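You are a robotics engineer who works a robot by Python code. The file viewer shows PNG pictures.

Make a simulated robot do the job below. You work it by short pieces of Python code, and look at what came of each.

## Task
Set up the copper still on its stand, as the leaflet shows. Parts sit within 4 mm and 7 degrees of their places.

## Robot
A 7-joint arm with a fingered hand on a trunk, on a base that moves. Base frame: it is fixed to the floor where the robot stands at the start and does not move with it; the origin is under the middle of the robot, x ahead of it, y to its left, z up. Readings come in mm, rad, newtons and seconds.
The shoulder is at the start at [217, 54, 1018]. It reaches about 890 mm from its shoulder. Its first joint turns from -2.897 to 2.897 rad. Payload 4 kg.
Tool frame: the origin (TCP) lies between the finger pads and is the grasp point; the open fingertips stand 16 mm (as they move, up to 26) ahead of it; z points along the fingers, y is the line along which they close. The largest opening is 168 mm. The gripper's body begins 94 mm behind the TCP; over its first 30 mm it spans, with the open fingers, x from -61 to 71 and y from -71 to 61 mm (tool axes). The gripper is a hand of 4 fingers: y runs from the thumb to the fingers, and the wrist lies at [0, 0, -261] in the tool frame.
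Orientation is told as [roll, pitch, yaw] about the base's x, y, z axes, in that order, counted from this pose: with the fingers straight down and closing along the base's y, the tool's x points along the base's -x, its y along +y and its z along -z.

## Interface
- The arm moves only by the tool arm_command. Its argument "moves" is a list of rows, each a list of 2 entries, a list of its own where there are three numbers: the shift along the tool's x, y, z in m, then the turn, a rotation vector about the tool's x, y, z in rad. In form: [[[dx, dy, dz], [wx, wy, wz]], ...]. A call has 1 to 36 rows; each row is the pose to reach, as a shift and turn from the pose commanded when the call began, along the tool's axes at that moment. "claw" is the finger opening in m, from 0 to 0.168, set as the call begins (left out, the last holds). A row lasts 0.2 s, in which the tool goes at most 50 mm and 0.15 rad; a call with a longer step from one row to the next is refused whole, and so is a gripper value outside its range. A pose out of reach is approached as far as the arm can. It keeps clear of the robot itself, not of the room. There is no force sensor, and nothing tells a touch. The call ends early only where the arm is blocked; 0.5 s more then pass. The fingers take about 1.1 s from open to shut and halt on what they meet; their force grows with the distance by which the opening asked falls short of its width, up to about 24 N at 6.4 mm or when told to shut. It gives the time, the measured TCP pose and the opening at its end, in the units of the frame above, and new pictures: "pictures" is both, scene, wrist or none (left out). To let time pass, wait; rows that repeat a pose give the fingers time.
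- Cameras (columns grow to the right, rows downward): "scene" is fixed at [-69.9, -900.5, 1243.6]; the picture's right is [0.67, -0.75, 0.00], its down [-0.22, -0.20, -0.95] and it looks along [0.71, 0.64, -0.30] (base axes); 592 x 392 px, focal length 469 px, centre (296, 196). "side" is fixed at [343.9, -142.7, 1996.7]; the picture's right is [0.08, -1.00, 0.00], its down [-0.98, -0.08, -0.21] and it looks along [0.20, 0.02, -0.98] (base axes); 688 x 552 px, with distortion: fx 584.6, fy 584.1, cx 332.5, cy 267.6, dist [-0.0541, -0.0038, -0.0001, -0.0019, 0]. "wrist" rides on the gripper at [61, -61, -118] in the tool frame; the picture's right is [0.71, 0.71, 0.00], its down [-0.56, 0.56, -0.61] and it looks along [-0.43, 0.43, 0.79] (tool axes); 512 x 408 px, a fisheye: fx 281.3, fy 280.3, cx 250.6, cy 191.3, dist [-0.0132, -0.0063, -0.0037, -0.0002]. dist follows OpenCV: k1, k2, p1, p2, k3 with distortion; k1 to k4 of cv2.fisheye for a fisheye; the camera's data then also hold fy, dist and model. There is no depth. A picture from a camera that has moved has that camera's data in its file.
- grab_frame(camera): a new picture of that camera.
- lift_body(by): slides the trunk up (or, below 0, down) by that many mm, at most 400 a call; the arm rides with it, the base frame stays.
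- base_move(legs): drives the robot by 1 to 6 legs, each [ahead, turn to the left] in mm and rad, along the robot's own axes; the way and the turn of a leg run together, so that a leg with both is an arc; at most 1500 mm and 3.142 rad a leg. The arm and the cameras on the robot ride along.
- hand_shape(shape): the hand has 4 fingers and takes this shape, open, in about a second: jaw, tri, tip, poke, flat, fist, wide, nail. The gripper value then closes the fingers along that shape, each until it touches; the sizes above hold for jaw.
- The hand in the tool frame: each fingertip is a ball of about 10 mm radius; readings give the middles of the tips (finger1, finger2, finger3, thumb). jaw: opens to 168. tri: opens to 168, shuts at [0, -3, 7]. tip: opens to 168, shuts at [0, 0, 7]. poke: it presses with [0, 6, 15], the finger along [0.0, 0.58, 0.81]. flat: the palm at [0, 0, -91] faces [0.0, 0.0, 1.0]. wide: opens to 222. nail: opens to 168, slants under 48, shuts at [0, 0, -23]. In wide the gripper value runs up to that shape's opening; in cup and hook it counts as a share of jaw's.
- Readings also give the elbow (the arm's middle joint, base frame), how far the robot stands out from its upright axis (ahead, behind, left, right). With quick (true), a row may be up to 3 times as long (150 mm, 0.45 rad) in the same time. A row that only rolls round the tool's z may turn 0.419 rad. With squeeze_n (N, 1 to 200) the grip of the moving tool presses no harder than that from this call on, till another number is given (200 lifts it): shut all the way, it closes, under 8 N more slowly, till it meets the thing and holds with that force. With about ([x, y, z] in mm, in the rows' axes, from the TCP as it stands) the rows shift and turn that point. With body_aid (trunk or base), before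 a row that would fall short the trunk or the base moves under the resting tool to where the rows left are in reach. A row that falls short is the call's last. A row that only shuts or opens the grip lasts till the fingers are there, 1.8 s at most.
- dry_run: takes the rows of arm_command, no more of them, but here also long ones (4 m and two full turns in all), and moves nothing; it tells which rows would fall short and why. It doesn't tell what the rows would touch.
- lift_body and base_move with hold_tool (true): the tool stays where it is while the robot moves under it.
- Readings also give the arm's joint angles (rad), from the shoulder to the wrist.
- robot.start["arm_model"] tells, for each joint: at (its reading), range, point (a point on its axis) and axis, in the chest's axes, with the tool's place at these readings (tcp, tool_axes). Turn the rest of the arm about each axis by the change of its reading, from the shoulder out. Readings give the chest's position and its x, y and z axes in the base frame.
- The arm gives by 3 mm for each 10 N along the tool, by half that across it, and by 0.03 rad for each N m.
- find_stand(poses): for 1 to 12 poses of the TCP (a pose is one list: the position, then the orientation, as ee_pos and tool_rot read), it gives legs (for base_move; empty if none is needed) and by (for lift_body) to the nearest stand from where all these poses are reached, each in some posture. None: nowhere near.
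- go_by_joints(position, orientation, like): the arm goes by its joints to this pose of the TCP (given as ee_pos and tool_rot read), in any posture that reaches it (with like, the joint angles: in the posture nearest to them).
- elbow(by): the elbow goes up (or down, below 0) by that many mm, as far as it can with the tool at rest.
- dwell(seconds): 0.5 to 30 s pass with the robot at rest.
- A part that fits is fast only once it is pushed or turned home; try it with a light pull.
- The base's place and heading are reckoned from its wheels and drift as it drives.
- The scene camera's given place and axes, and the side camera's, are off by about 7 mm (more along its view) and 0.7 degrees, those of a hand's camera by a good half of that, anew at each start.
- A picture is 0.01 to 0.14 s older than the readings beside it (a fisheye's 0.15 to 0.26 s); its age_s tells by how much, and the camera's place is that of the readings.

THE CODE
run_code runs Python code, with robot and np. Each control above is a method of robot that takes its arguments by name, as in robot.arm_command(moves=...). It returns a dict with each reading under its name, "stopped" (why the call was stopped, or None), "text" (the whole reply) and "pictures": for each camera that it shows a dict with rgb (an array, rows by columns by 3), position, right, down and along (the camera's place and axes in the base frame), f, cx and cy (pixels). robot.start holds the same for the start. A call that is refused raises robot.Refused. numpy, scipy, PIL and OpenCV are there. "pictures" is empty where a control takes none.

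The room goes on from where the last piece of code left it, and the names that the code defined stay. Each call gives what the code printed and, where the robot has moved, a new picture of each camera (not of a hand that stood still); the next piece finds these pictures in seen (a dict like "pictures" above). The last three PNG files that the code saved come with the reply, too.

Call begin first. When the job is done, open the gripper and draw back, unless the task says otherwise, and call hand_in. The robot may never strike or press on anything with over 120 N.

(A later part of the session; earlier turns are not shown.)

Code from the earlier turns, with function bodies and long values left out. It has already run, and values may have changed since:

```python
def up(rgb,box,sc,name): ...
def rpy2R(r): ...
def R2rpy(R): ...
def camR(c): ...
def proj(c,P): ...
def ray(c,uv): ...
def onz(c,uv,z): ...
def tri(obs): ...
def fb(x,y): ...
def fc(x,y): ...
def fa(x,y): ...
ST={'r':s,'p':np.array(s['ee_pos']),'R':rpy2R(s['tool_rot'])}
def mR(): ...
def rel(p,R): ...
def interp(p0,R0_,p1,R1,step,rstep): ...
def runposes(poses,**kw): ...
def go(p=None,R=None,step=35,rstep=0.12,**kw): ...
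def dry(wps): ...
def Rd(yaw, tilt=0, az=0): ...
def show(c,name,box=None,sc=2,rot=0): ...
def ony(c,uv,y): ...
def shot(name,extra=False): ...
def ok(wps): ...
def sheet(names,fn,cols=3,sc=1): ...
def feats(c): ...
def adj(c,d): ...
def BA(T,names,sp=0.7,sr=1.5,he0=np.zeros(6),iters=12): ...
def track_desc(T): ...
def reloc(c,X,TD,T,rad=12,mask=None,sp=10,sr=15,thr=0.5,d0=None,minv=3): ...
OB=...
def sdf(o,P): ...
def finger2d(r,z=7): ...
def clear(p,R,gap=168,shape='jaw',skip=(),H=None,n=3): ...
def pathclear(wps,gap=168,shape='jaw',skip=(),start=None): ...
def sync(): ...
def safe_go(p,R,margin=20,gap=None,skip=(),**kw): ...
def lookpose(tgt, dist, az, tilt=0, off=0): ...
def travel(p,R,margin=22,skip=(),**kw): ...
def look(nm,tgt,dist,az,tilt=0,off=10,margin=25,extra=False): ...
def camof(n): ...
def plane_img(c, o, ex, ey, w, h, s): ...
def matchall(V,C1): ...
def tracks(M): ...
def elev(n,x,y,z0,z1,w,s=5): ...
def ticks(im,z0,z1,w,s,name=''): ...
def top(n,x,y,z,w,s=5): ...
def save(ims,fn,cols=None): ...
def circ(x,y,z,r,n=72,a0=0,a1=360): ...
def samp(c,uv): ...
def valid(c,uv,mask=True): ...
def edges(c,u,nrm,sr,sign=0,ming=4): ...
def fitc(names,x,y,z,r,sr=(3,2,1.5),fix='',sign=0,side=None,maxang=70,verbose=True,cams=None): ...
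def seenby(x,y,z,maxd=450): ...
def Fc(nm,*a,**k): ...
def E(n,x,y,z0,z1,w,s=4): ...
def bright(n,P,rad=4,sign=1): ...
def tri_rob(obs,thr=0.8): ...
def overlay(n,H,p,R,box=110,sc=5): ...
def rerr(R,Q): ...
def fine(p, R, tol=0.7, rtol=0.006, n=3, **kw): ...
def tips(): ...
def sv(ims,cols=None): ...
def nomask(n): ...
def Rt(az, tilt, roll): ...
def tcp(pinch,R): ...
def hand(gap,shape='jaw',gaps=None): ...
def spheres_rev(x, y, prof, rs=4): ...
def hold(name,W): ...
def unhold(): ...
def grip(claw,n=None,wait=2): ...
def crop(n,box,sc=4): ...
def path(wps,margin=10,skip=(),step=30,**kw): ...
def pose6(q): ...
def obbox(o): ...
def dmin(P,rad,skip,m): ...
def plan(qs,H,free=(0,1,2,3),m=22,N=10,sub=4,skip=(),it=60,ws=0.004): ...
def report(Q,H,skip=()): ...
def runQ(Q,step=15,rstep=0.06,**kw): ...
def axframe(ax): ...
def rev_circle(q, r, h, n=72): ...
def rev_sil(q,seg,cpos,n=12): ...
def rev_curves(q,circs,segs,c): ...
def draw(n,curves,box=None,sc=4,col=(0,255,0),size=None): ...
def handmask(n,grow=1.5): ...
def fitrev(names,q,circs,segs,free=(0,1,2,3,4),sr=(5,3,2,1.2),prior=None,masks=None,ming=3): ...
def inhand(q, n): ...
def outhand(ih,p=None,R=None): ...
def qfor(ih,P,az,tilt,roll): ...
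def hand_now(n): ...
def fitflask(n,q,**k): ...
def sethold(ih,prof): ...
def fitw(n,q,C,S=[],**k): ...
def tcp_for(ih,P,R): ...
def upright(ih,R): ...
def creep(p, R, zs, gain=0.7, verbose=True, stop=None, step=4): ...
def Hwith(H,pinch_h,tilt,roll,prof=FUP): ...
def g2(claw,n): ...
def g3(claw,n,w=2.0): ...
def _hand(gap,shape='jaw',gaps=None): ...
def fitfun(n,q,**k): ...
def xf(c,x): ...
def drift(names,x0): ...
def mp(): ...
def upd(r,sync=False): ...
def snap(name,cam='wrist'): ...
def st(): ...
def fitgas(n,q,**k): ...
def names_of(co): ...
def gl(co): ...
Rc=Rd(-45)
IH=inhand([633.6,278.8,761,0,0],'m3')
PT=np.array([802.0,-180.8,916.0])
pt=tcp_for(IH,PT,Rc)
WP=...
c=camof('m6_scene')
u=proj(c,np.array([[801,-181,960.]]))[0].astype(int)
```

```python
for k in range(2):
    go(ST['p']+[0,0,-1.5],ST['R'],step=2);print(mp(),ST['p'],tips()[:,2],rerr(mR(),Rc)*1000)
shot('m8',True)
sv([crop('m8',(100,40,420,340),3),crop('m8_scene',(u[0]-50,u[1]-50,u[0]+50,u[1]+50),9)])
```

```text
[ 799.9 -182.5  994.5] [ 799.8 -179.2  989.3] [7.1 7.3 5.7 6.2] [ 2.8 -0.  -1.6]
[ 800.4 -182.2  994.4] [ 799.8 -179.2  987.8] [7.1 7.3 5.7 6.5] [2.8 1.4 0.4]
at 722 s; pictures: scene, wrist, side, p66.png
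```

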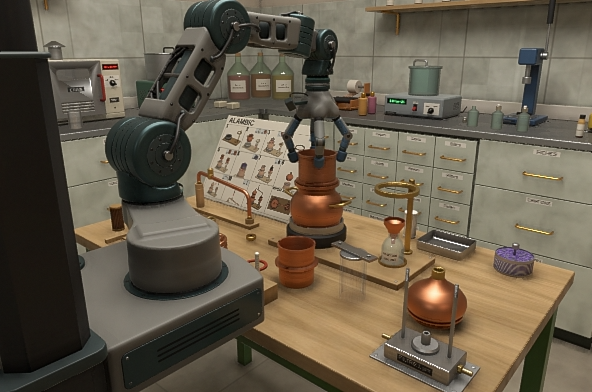

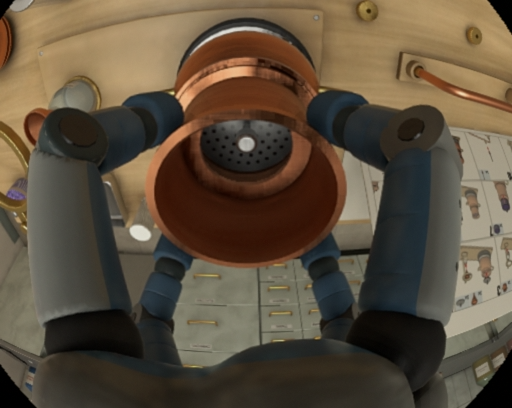

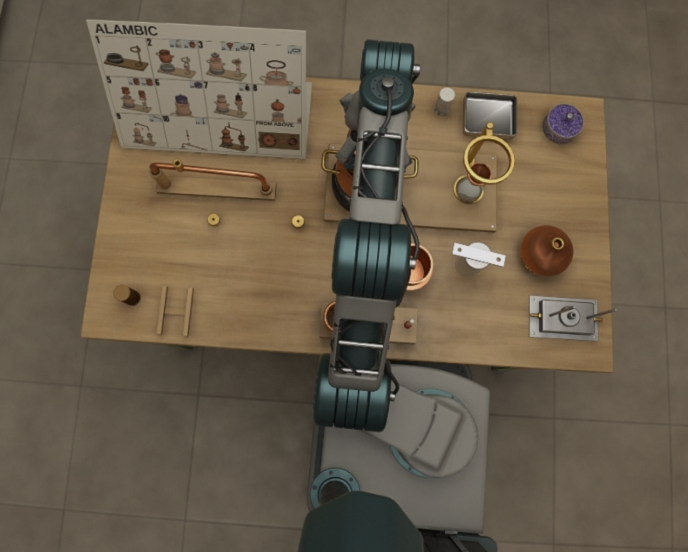

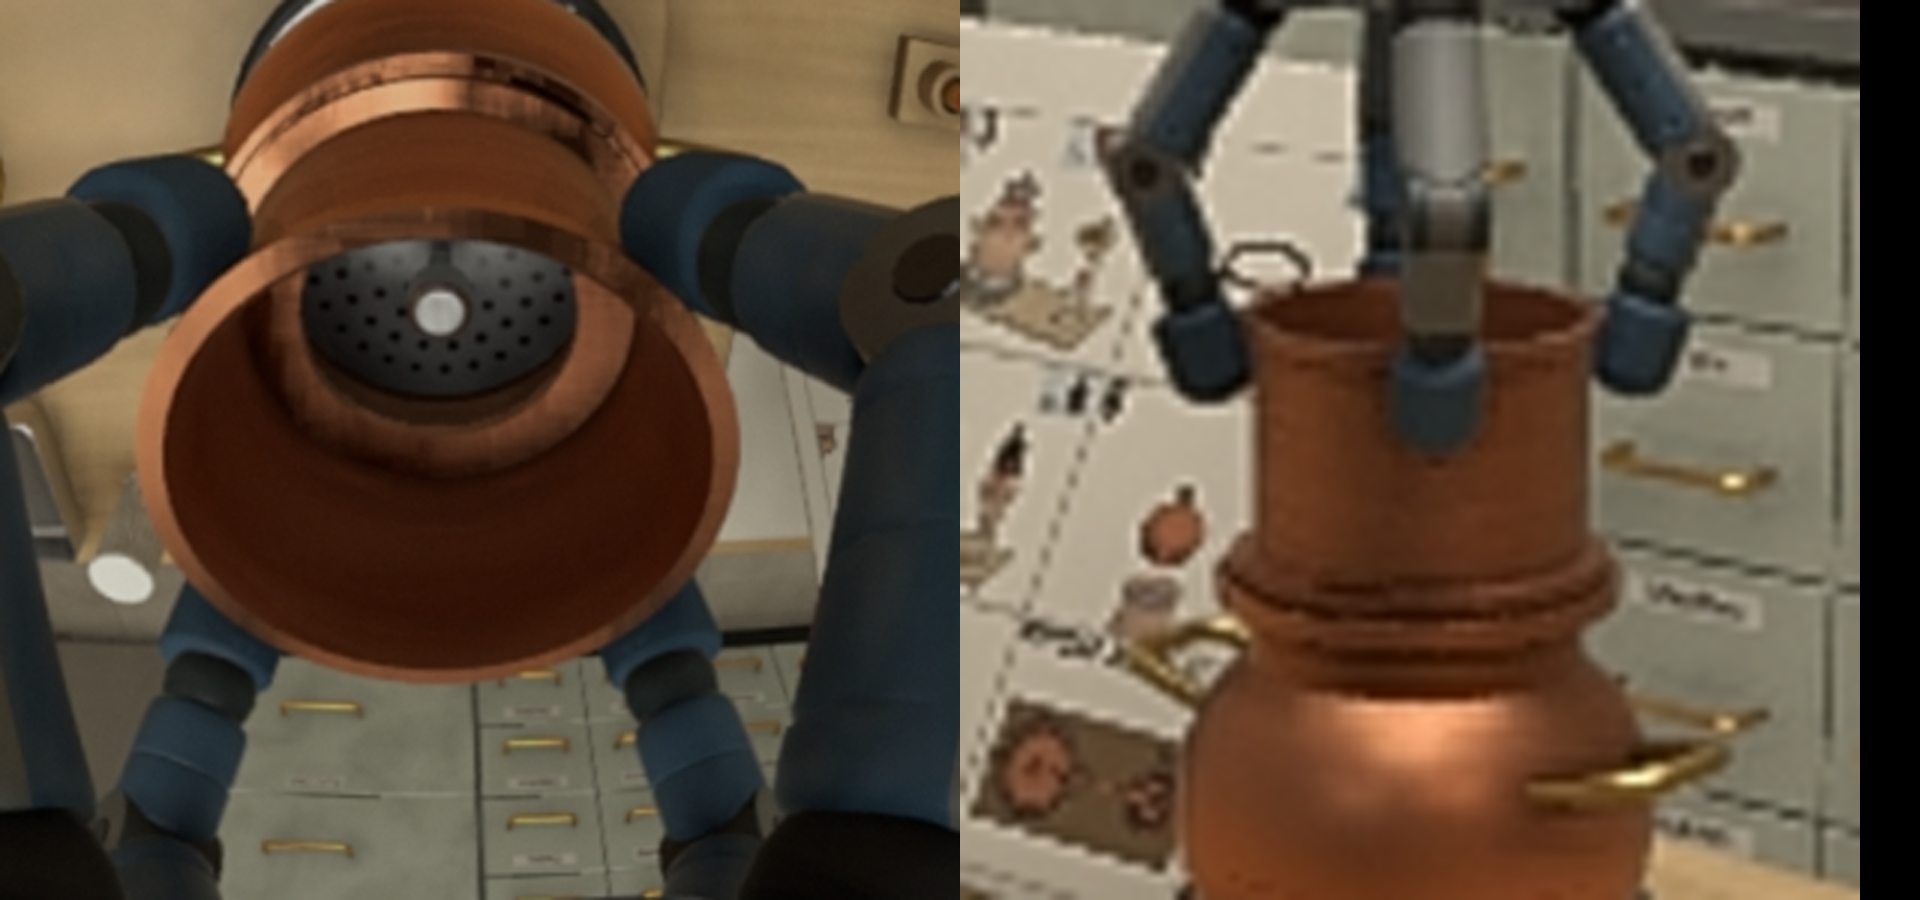

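```python
go(np.array([800.0,-180.6,992.5]),ST['R'],step=3);print(mp())
grip(0.0,3,wait=2)
grip(0.13,20,wait=4)
unhold()
shot('m9')
go(ST['p']+[0,0,45],Rc,step=15)
grip(0.168,wait=2)
shot('m10',True)
for n in ('m9','m10'):
    fitc([n],802,-181,1003,45.5,fix='r');fitc([n],802,-181,1002.5,50.2,fix='r')
ims=[E('m6_scene',802,-181,915,1045,65,4),E('m10_scene',802,-181,915,1045,65,4),crop('m10',(130,30,370,270),3)]
sv(ims)
```

```text
[ 800.9 -179.5  994.3]
gap 90.7 tips [[53.7, -0.2, 6.8], [-0.1, 56.6, 7.1], [-56.4, -0.1, 7.4], [0.2, -53.0, 7.5]] p [ 799.8 -180.1  995.1]
gap 130.2 tips [[74.2, -0.2, 6.9], [0.2, 74.0, 7.4], [-76.0, 0.4, 7.2], [0.2, -73.5, 6.8]] p [ 799.7 -180.2  995.6]
gap 167.1 tips [[92.6, 0.1, 6.2], [0.0, 93.7, 5.6], [-93.1, 0.6, 5.9], [0.6, -94.3, 7.4]] p [ 799.4 -179.7 1038.7]
fit [ 802.  -180.7 1001.3   45.5] views 1 n 72 med 0.09
fit [ 802.2 -180.8 1001.2   50.2] views 1 n 71 med 0.16
fit [ 802.2 -181.  1000.5   45.5] views 1 n 72 med 0.12
fit [ 802.4 -181.  1000.3   50.2] views 1 n 72 med 0.12
at 728 s; pictures: scene, wrist, side
```

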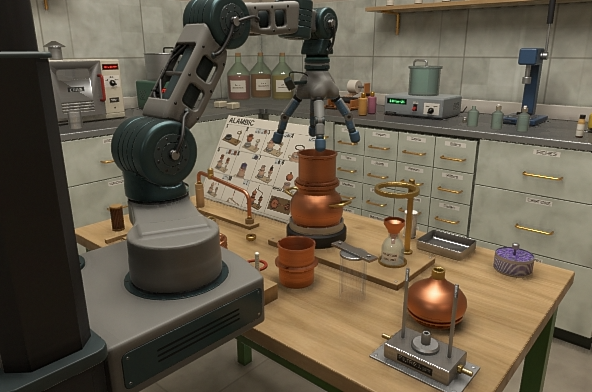

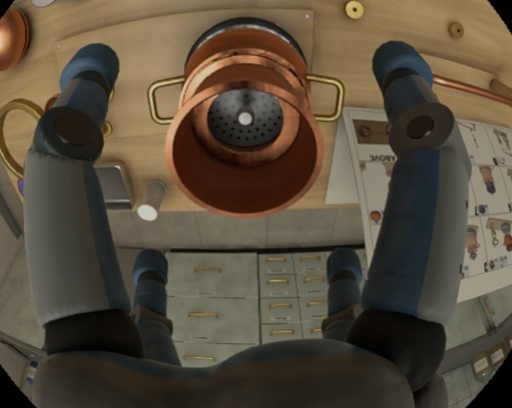

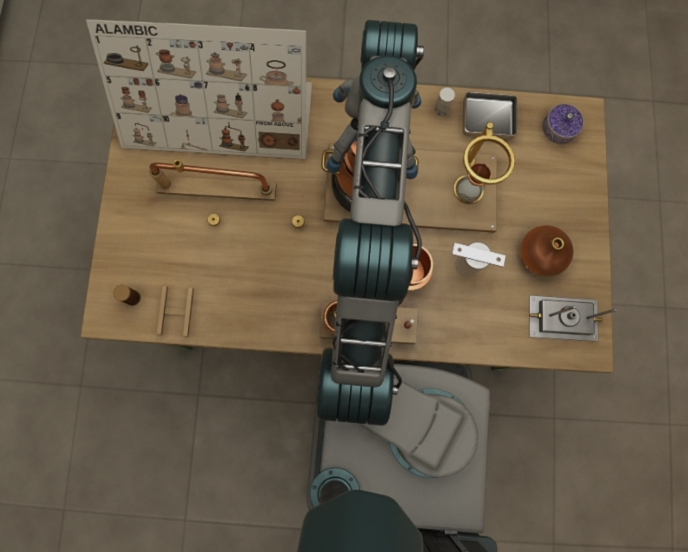

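```python
OB['col']=[('cyl',802.2,-180.9,50.3,930,1001.5),('cyl',802.2,-180.9,54,930,938)]
for yaw in (-45,-20,0):
    print(yaw,clear([611,-283.5,838],Rd(yaw),115,skip=('cond',)),clear([804,-407,991],Rd(yaw),115))
WP=[(np.array([790,-190,1060.]),Rc),(np.array([660,-270,1040.]),Rc),(np.array([611,-283.5,960.]),Rc),(np.array([611,-283.5,900.]),Rc)]
path(WP,margin=15)
print(ST['r']['joint angles'],ST['r']['elbow'],ST['r']['trunk travel left (down, up)'],mp())
shot('n0',True)
for r_,z_ in ((37.5,849.2),(41.2,849),(47,807.4),(8.2,763.5)):
    fitc(['n0'],611,-283.5,z_,r_,fix='r',sr=(3,2,1.2))
sv([draw('n0',[circ(611,-283.5,849.2,37.5),circ(611,-283.5,849,41.2),circ(611,-283.5,807.4,47),circ(611,-283.5,763.5,8.2)],(150,20,350,220),5),E('m6_scene',802,-181,915,1045,65,4)])
```

```text
-45 [(15.0, 'glass', 'f3'), (40.9, 'block', 'f1n'), (59.5, 'table', 'f1t')] [(25.6, 'ring', 'f1t'), (31.3, 'post', 'f2t'), (100.5, 'funnel', 'f4t')]
-20 [(31.6, 'block', 'f1t'), (37.6, 'glass', 'f4'), (40.6, 'thermo', 'f1')] [(9.6, 'post', 'f3t'), (25.6, 'ring', 'f2t'), (95.3, 'pot', 'f2n')]
0 [(12.3, 'glass', 'f4'), (28.1, 'thermo', 'f1'), (29.8, 'block', 'f1t')] [(1.5, 'post', 'f3t'), (25.6, 'ring', 'f1t'), (92.0, 'col', 'f2n')]
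clear (24.8, 'col', 'f2t', [680.0, -258.0, 1043.0])
[-1.454, 1.827, 0.215, 2.086, 0.0, 0.843, -1.168] [397.0, -195.8, 1327.2] [-561.0, 29.0] [ 612.4 -284.5  900.7]
fit [ 611.  -283.3  850.2   37.5] views 1 n 72 med 0.08
fit [ 611.7 -283.3  849.1   41.2] views 1 n 71 med 0.14
fit [ 611.3 -283.3  808.6   47. ] views 1 n 40 med 0.09
fit [ 611.3 -283.4  763.3    8.2] views 1 n 72 med 0.08
at 733 s; pictures: scene, wrist, side, p68.png
```

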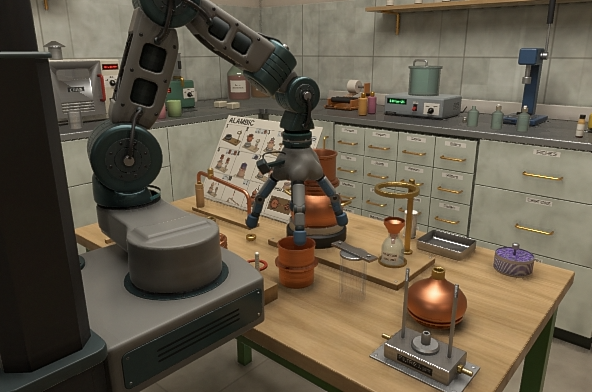

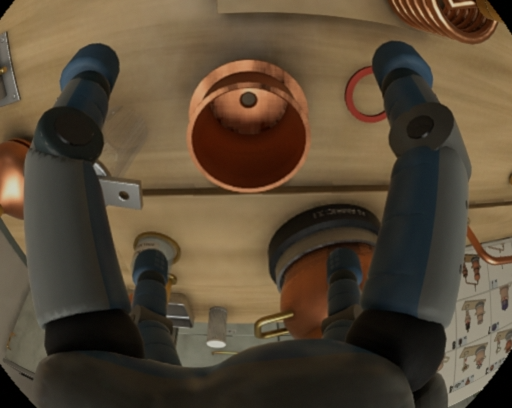

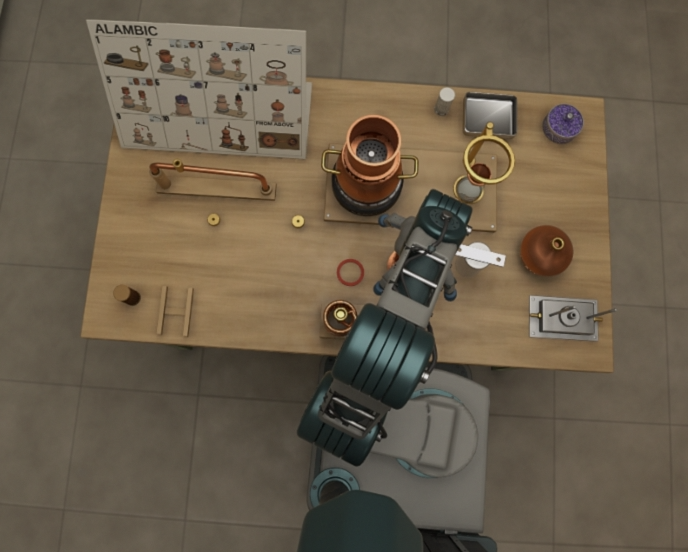

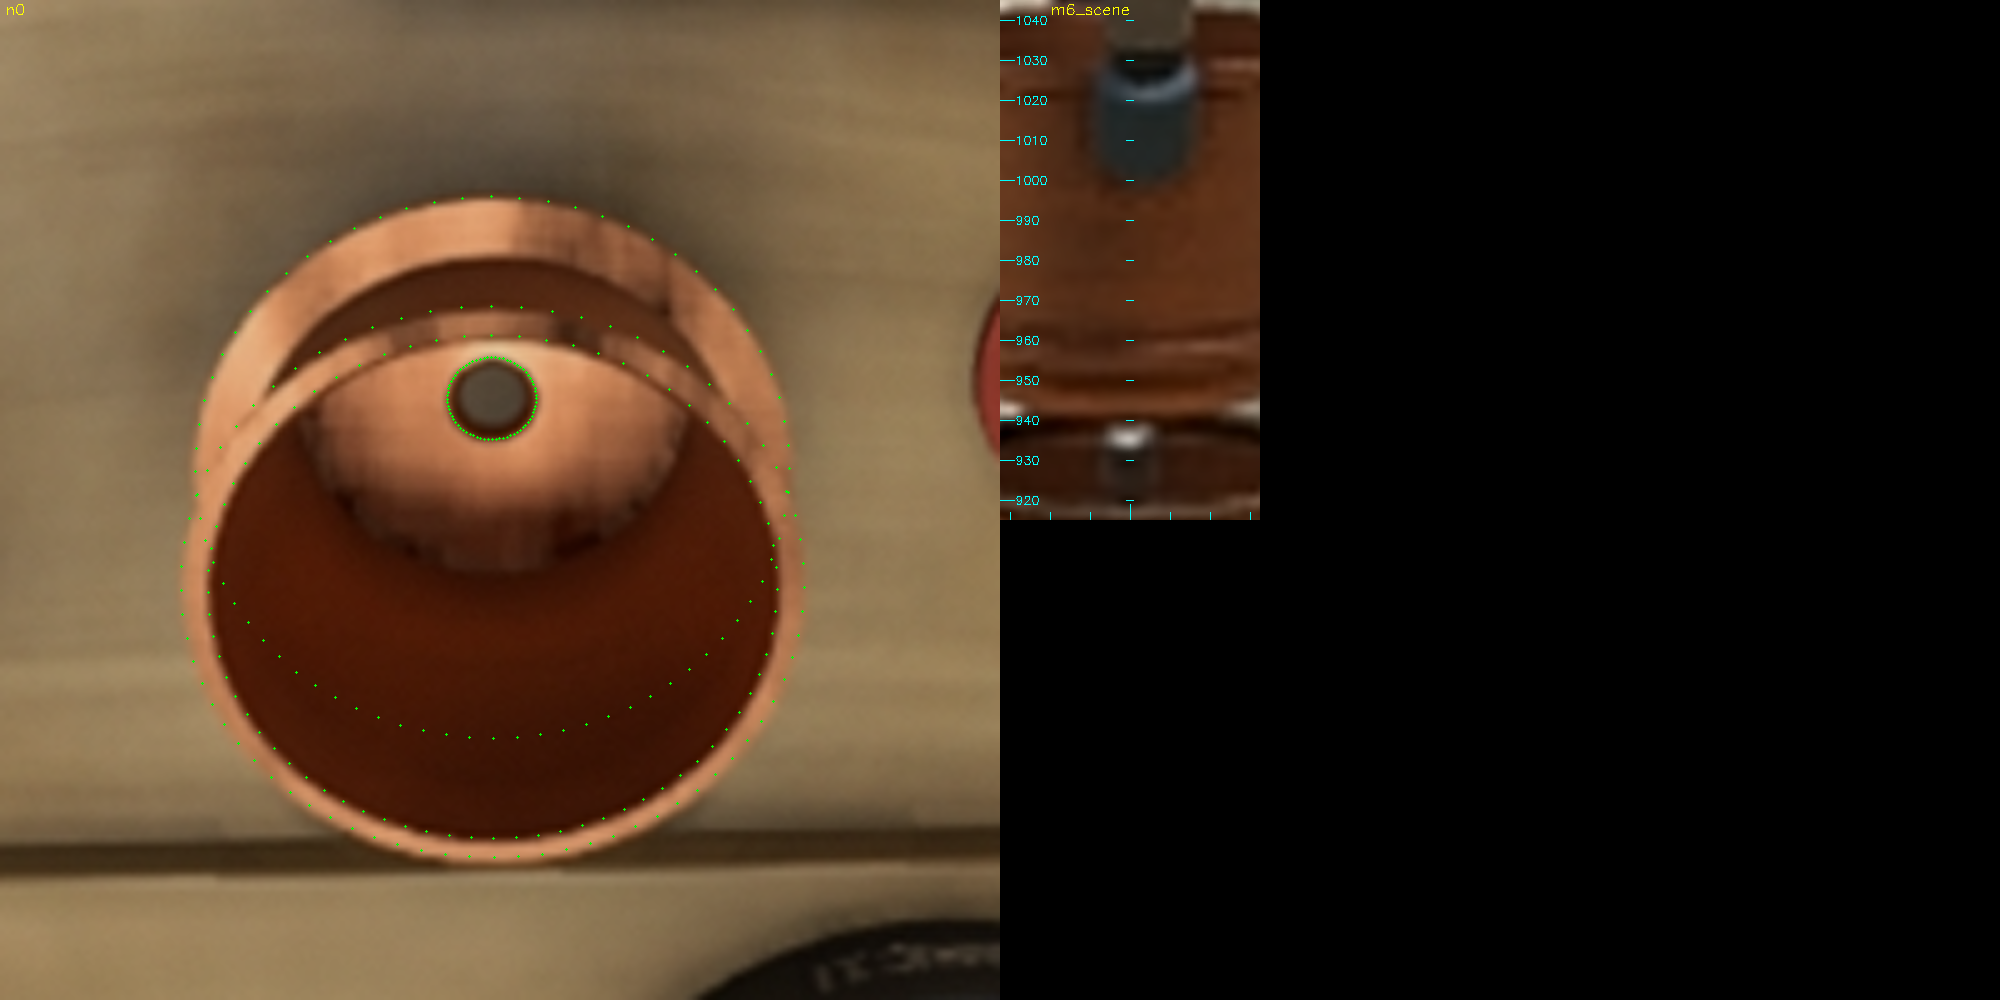

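```python
Rc2=Rd(-25)
grip(0.112,wait=3)
pc=np.array([611.3,-283.3,841.])
print(pathclear([(np.r_[pc[:2],890],Rc2),(pc,Rc2)],112,'jaw',()))
go(np.r_[pc[:2],885],Rc2)
creep(pc,Rc2,[865,850,844,841,840],gain=0.6,step=10)
shot('n1')
grip(0.0,6,wait=6)
shot('n2',True)
grip(0.0,14,wait=3)
go(ST['p']+[0,0,8],Rc2,step=4);print(mp(),tips())
go(ST['p']+[0,0,22],Rc2,step=8);print(mp(),tips())
shot('n3',True)
sv([crop('n2',(100,40,420,340),3),crop('n3',(100,40,420,340),3)])
```

```text
gap 113.3 tips [[65.7, 0.0, 7.1], [-0.4, 64.4, 7.3], [-64.8, 0.3, 6.8], [-0.2, -65.0, 7.7]] p [ 612.4 -284.5  901.1]
(13.2, 'cond', 'f4t', [611.0, -283.0, 851.0])
z 865.0 lag 1.9 exy [ 1.2 -0.8] rot [-5.7 -2.8  1.3] tipz [7.1 7.3 6.8 7.7] gap 113.4
z 850.0 lag 3.2 exy [-0.9 -0.7] rot [-5.7 -2.8  1.3] tipz [7.1 7.3 6.8 7.7] gap 113.4
z 844.0 lag 1.7 exy [0.7 0.1] rot [ 3.1  1.9 -6.7] tipz [7.1 7.3 6.8 7.7] gap 113.4
z 841.0 lag 3.0 exy [-0.4 -0.4] rot [0.8 1.8 1.3] tipz [7.1 7.3 6.8 7.7] gap 113.4
z 840.0 lag 2.7 exy [1.1 1.4] rot [1.7 3.6 1.3] tipz [7.1 7.3 6.8 7.7] gap 113.4
gap 74.0 tips [[47.0, 0.0, 6.0], [-0.5, 48.2, 7.2], [-48.0, -0.6, 6.6], [0.4, -45.7, 7.3]] p [ 612.2 -282.   842.5]
gap 74.1 tips [[47.0, -0.3, 6.9], [-0.5, 48.2, 7.2], [-46.0, 0.1, 6.6], [-0.1, -44.3, 6.2]] p [ 612.3 -281.8  842.2]
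[ 611.7 -281.4  849.3] [[ 47.   -0.3   6.9]
 [ -0.5  48.2   7.2]
 [-46.    0.1   6.6]
 [ -0.1 -44.3   6.2]]
[ 612.2 -283.6  873.1] [[ 47.   -0.3   6.9]
 [ -0.5  48.2   7.2]
 [-46.    0.1   6.6]
 [ -0.1 -44.3   6.2]]
at 746 s; pictures: scene, wrist, side, p69.png
```

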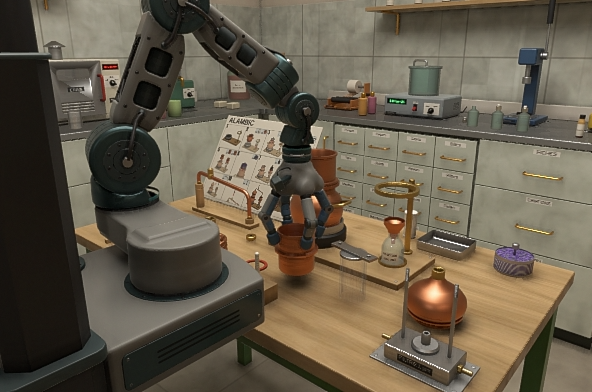

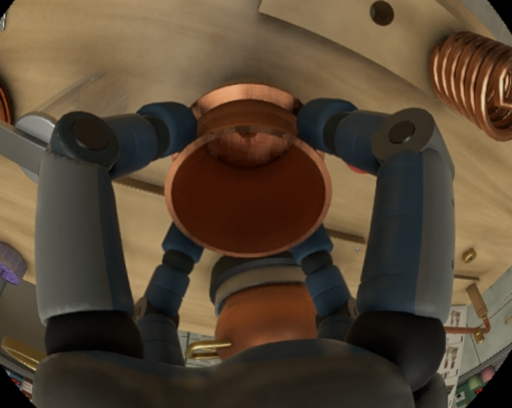

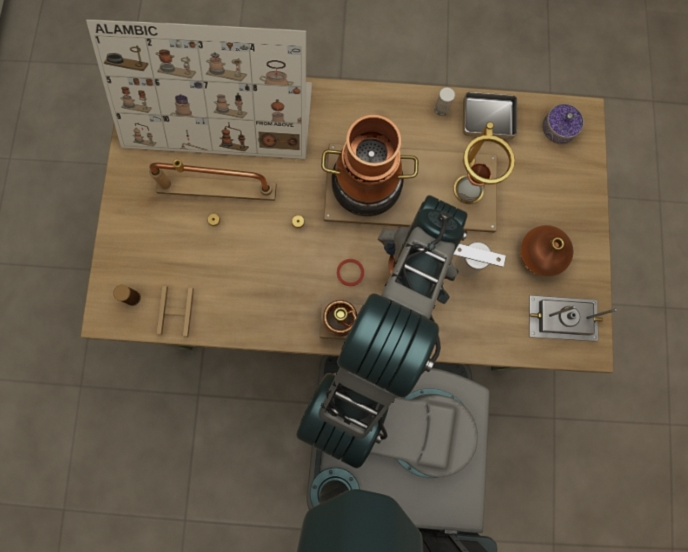

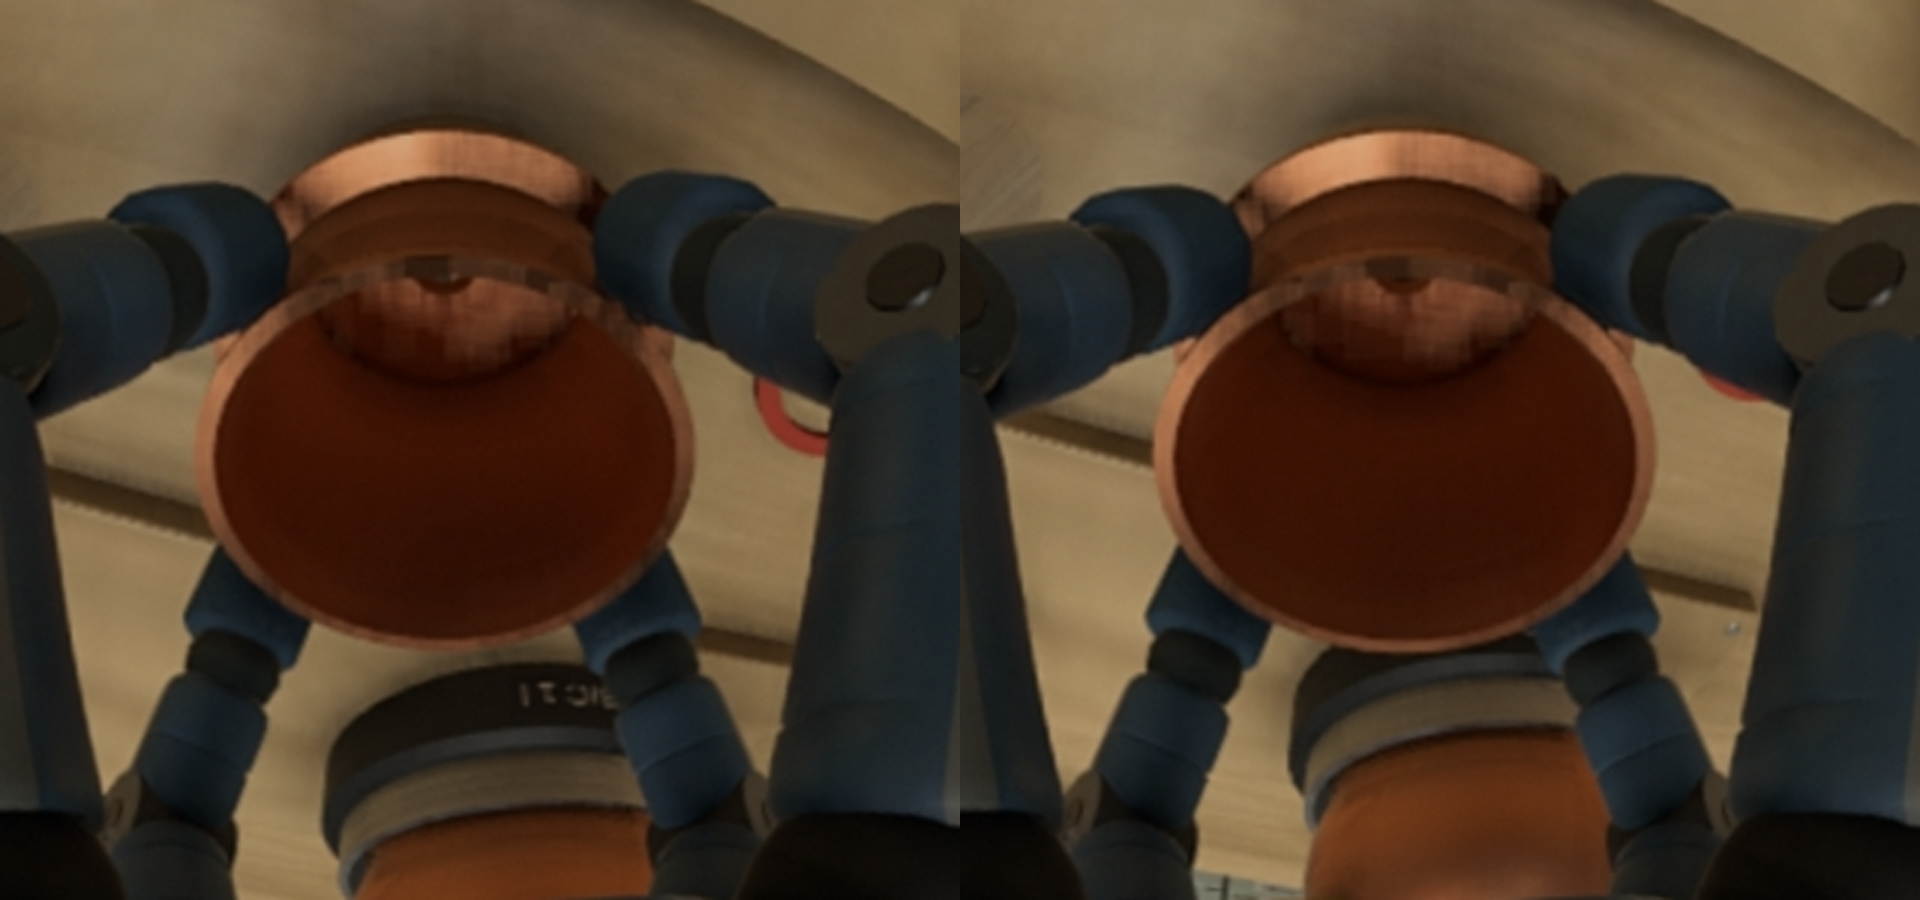

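```python
CDC=[(37.5,88.5),(41.2,88.2)]
a=fitc(['n2'],611.5,-282.5,849.3,37.5,fix='r');b=fitc(['n3'],611.5,-284,880,37.5,fix='r')
IH=inhand([a[0],a[1],a[2]-88.5,0,0],'n2');print(IH,inhand([b[0],b[1],b[2]-88.5,0,0],'n3'))
OB.pop('cond')
sethold(IH,[(38,4),(39.5,15),(39.5,28),(47,43),(39.5,55),(39.5,70),(41,85)])
PT=np.array([804.0,-407.0,914.0]);pt=tcp_for(IH,PT,Rc);print(pt)
WP=[(np.array([615,-287,980.]),Rc2),(np.array([660,-330,1070.]),Rd(-35)),(np.r_[pt[:2],1075],Rc),(np.r_[pt[:2],1052],Rc)]
path(WP,margin=10,step=22)
fine(np.r_[pt[:2],1052],Rc)
print(mp(),tips(),ST['r']['joint angles'])
shot('n4',True)
c=camof('n4_scene');u=proj(c,np.array([[804,-407,975.]]))[0].astype(int)
RC=[circ(804,-407,954,42.3),circ(804,-407,954,48)]
sv([draw('n4',RC,(100,20,420,320),3),draw('n4_scene',RC,(u[0]-50,u[1]-50,u[0]+50,u[1]+50),9)])
```

```text
fit [ 611.5 -281.3  849.9   37.5] views 1 n 68 med 0.12
fit [ 611.  -282.7  881.2   37.5] views 1 n 70 med 0.11
(array([ 0.5,  0.5, 81.1]), array([ 0., -0., -1.])) (array([ 1.3,  0.4, 80.3]), array([ 0.,  0., -1.]))
[ 804.  -407.7  995.1]
clear (14.4, 'post', 'held', [804.0, -408.0, 1052.0])
[ 804.8 -409.1 1052. ] [[ 47.   -0.3   6.9]
 [ -0.1  46.    6.6]
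 [-46.    0.1   6.6]
 [ -0.2 -44.2   7.2]] [-0.812, 1.258, 0.52, 1.077, 0.047, 1.543, -1.286]
at 755 s; pictures: scene, wrist, side, p70.png
```

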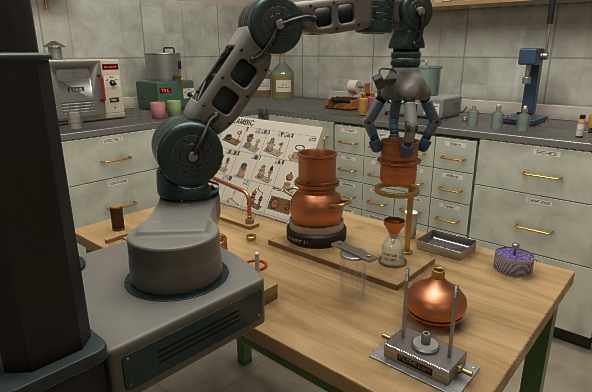

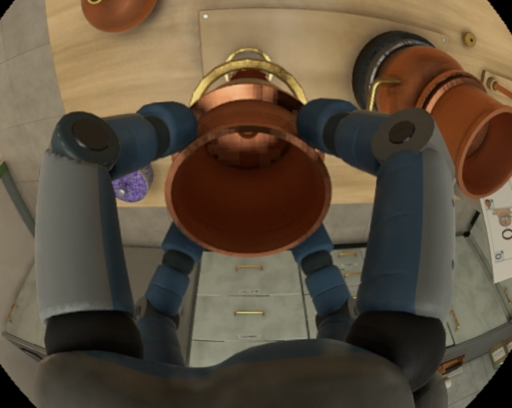

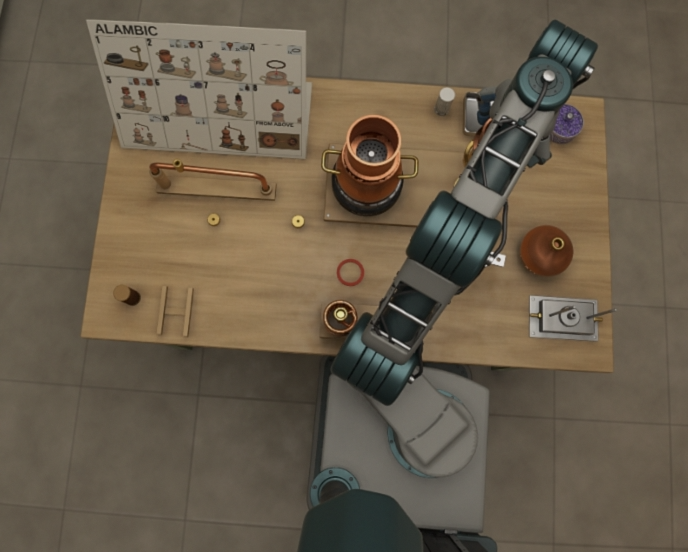

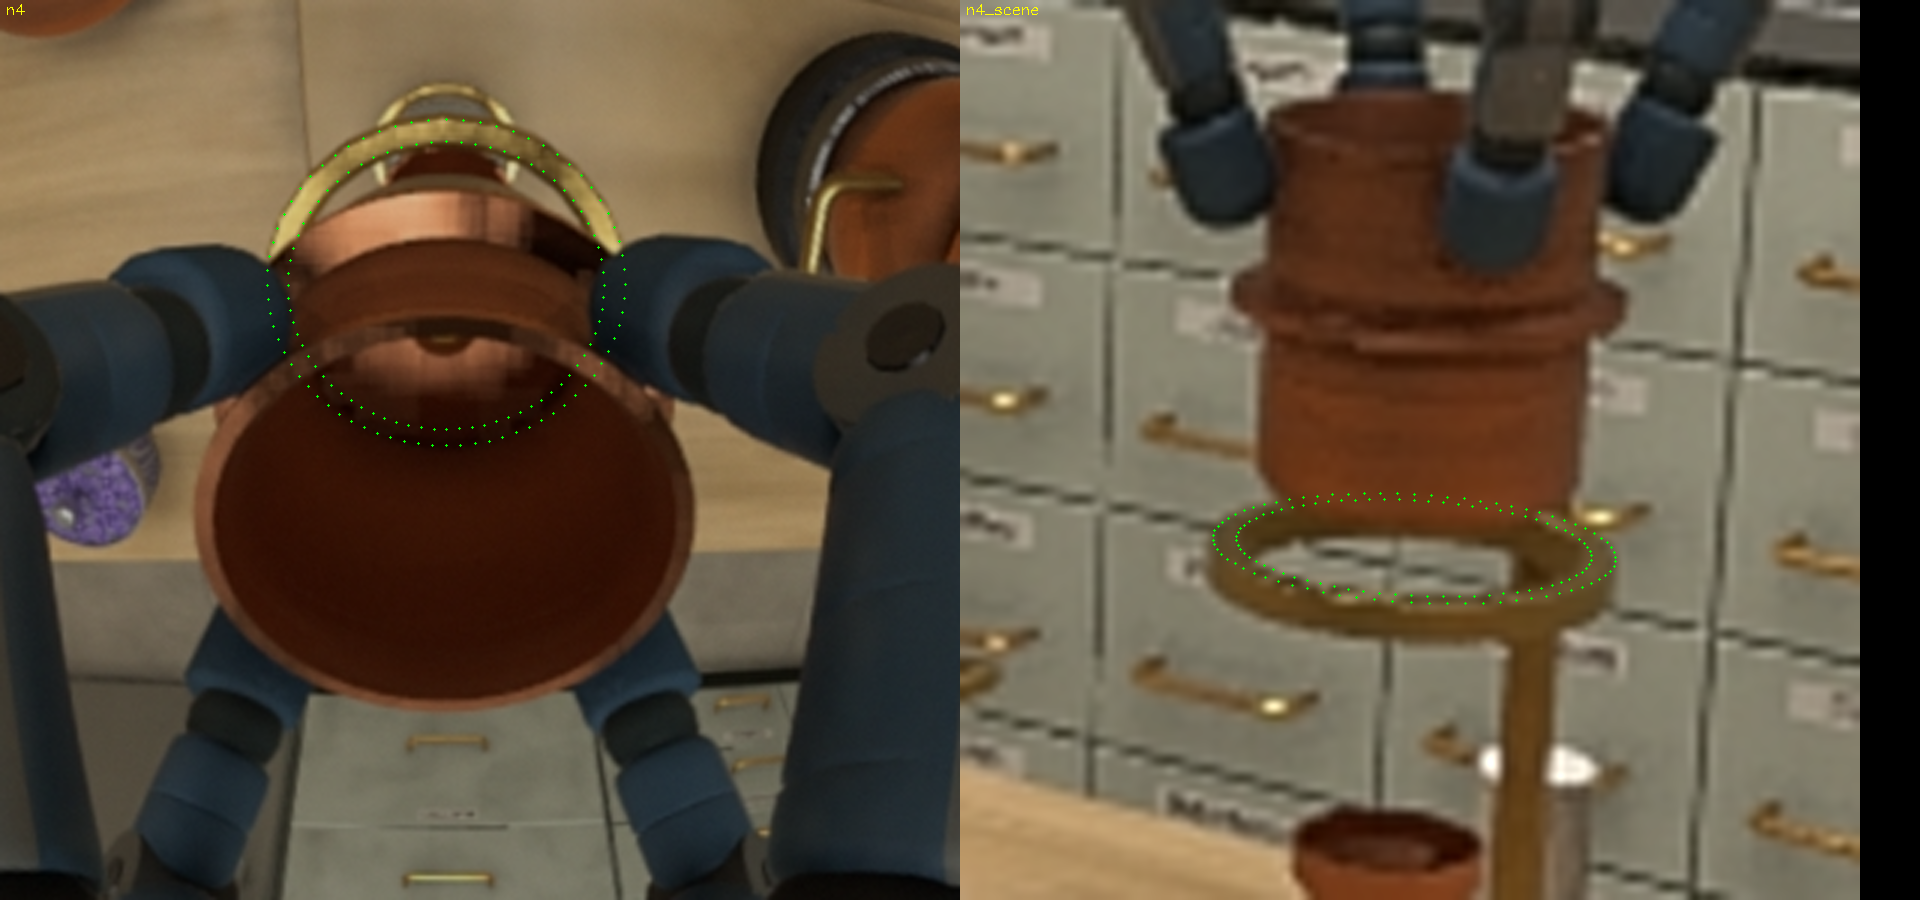

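```python
lag=creep(pt,Rc,pt[2]+np.array([48,42,37,32,24,16,10,6,3,1,-1,-3,-5]),gain=0.4,stop=4.5)
print(mp(),ST['p'])
shot('n5',True)
sv([crop('n5',(100,20,420,320),3),crop('n5_scene',(u[0]-50,u[1]-50,u[0]+50,u[1]+50),9)])
```

```text
z 1043.1 lag -0.1 exy [-1.3 -0.3] rot [-1.4 -0.   0.4] tipz [6.9 6.6 6.6 7.2] gap 73.6
z 1037.1 lag -0.2 exy [-1.2 -0.3] rot [-0.7  0.7  0.4] tipz [6.9 6.6 6.6 7.2] gap 73.6
z 1032.1 lag 0.0 exy [-0.3  0. ] rot [-1.4 -0.   0.4] tipz [6.9 6.6 6.6 7.2] gap 73.7
z 1027.1 lag 1.3 exy [ 0.5 -0.7] rot [-1.4 -0.   0.4] tipz [6.9 6.6 6.6 7.2] gap 73.6
z 1019.1 lag 0.9 exy [ 1.6 -0.4] rot [-1.4 -0.   0.4] tipz [6.9 6.6 6.6 7.2] gap 73.6
z 1011.1 lag 1.4 exy [0.6 0.9] rot [-1.4 -0.   0.4] tipz [6.9 6.6 6.6 7.2] gap 73.6
z 1005.1 lag -0.6 exy [ 0.4 -0.9] rot [-0.7  0.7  0.4] tipz [6.9 6.6 6.6 7.2] gap 73.6
z 1001.1 lag 1.0 exy [-0.4  0.5] rot [-1.4 -0.   0.4] tipz [6.9 6.6 6.6 7.3] gap 73.6
z 998.1 lag 0.0 exy [-0.9 -0.4] rot [-1.4 -0.   0.4] tipz [6.9 6.6 6.6 7.3] gap 73.6
z 996.1 lag 0.7 exy [ 1.2 -1.3] rot [-1.4 -0.   0.4] tipz [6.9 6.6 6.6 7.3] gap 73.6
z 994.1 lag 1.0 exy [-1.4  1.3] rot [-0.7  0.7  0.4] tipz [6.9 6.6 6.6 7.3] gap 73.6
z 992.1 lag 0.8 exy [ 1.8 -0.3] rot [-0.7  0.7  0.4] tipz [6.9 6.6 6.6 7.3] gap 73.6
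z 990.1 lag 2.5 exy [ 1.9 -0.3] rot [-0.7  0.7  0.4] tipz [6.9 6.6 6.6 7.3] gap 73.6
[ 805.9 -408.   992.6] [ 803.9 -406.7  990.1]
at 767 s; pictures: scene, wrist, side, p71.png
```

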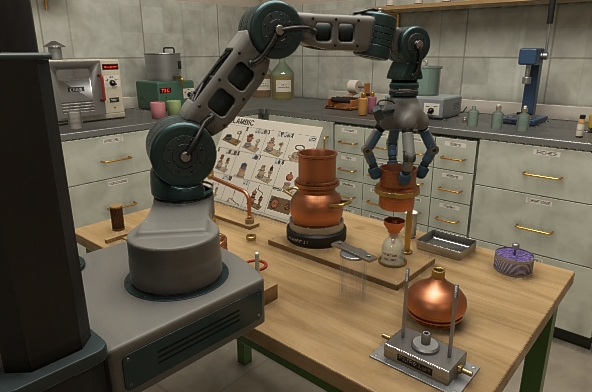

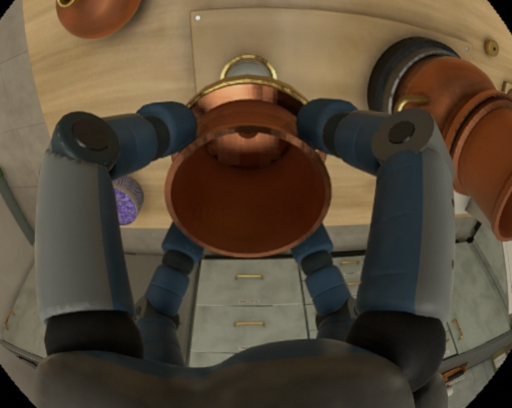

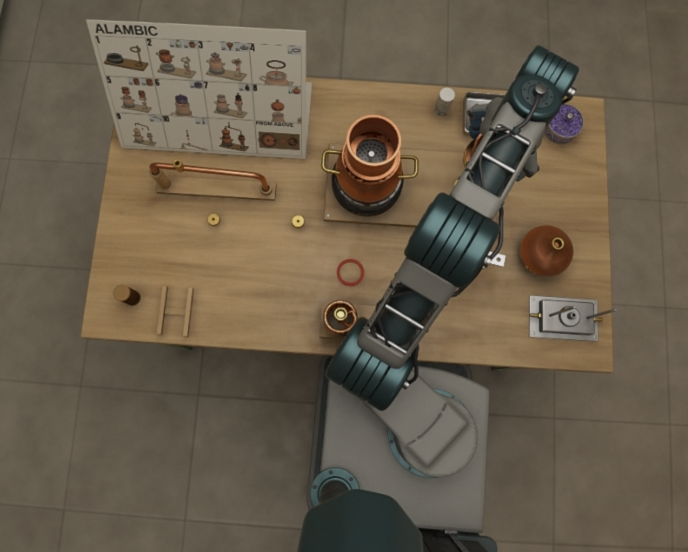

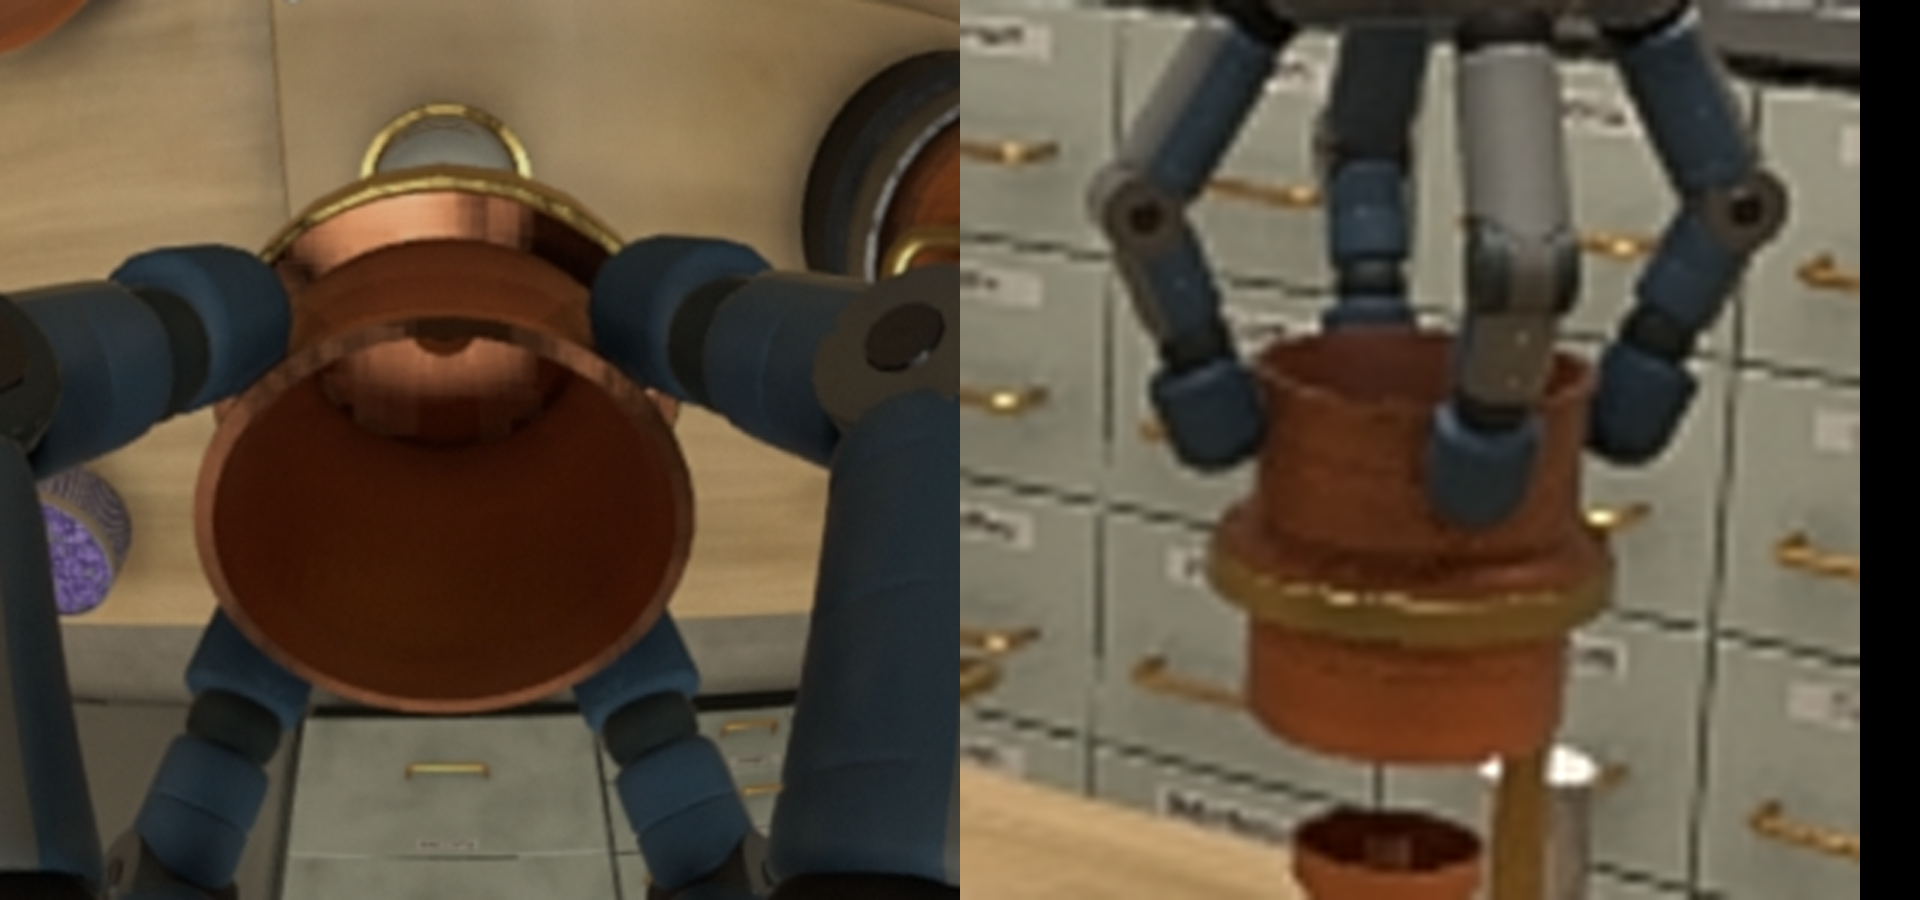

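```python
go(ST['p']+[0,0,-1.5],ST['R'],step=2);print(mp(),ST['p'])
go(ST['p']+[0,0,6.0],ST['R'],step=3);print(mp(),ST['p'])
for k in range(5):
    e=pt[:2]-mp()[:2]
    if np.linalg.norm(e)<0.7: break
    go(ST['p']+np.r_[0.6*e,0],ST['R'],step=2);print(mp(),ST['p'])
for z in (992.5,991,989.5):
    e=pt[:2]-mp()[:2]
    go(np.r_[ST['p'][:2]+0.3*e,z],ST['R'],step=2);print(mp(),ST['p'])
```

```text
[ 804.  -407.4  992.7] [ 803.9 -406.7  988.6]
[ 805.  -407.1  993.8] [ 803.9 -406.7  994.6]
[ 803.1 -408.   995.1] [ 803.3 -407.   994.6]
[ 803.1 -408.   995.1] [ 803.9 -406.9  994.6]
[ 804.3 -408.1  995.8] [ 804.5 -406.7  994.6]
[ 804.  -406.7  993.2] [ 804.4 -406.6  992.5]
[ 803.9 -407.4  992.4] [ 804.4 -406.9  991. ]
[ 804.1 -407.6  992.2] [ 804.5 -407.   989.5]
at 773 s; pictures: scene, wrist, side
```

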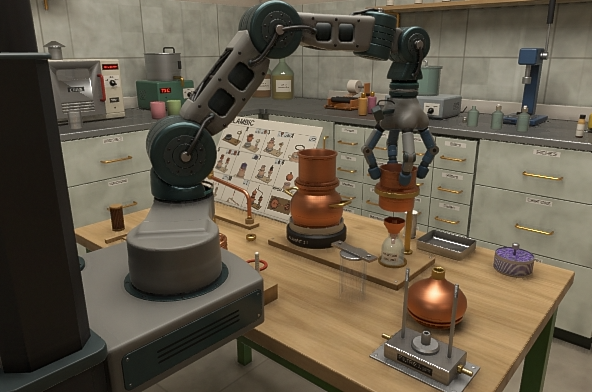

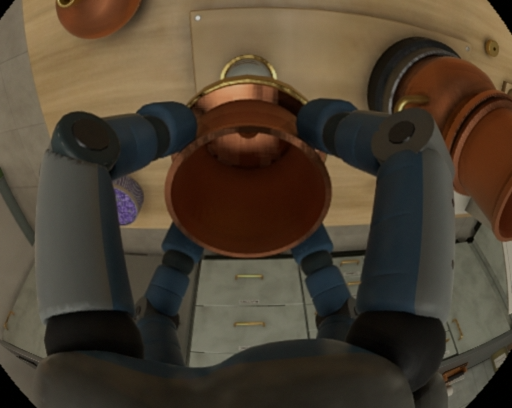

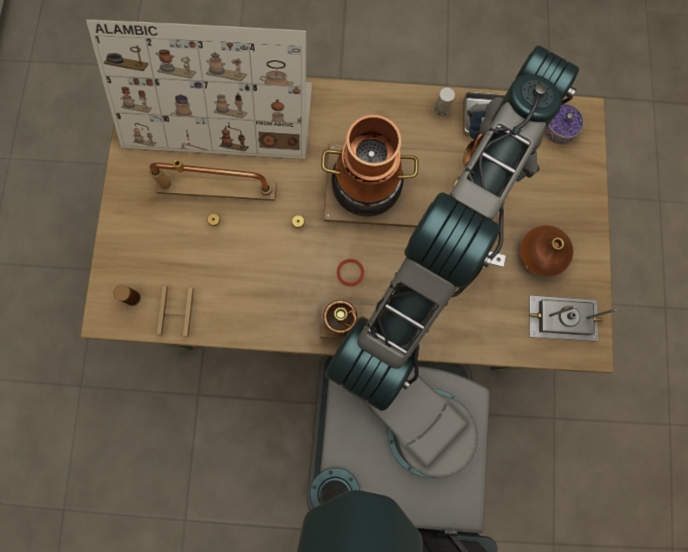

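```python
go(ST['p']+[0,0,1.5],ST['R'],step=2)
grip(0.0,3,wait=2)
grip(0.11,20,wait=4)
unhold()
shot('n6')
go(ST['p']+[0,0,50],Rc,step=15)
grip(0.168,wait=2)
shot('n7',True)
for n in ('n6','n7'):
    fitc([n],804,-407,1000,37.5,fix='r');fitc([n],804,-407,1000,41.2,fix='r')
fitc(['n7'],804,-407,914,8.2,fix='zr')
sv([draw('n7',RC,(150,20,350,220),5),crop('n7_scene',(u[0]-50,u[1]-40,u[0]+50,u[1]+70),9)])
```

```text
gap 74.9 tips [[47.5, -0.1, 6.2], [0.2, 48.6, 7.8], [-46.5, 0.3, 6.3], [0.3, -46.3, 7.1]] p [ 803.8 -409.3  992.7]
gap 110.1 tips [[64.4, -0.4, 6.7], [0.6, 64.0, 6.8], [-64.9, 0.3, 5.8], [0.3, -65.8, 6.9]] p [ 803.7 -409.5  992.4]
gap 167.5 tips [[92.8, 0.2, 6.1], [-0.3, 93.8, 6.1], [-93.6, 0.4, 6.3], [0.5, -94.7, 6.4]] p [ 803.2 -405.  1042.9]
fit [ 804.  -408.1 1000.5   37.5] views 1 n 71 med 0.11
fit [ 805.1 -408.1  999.4   41.2] views 1 n 71 med 0.16
fit [ 804.2 -406.3 1000.8   37.5] views 1 n 72 med 0.09
fit [ 804.9 -406.4  999.6   41.2] views 1 n 71 med 0.17
fit [ 804.7 -406.3  914.     8.2] views 1 n 72 med 0.18
at 779 s; pictures: scene, wrist, side, p72.png
```

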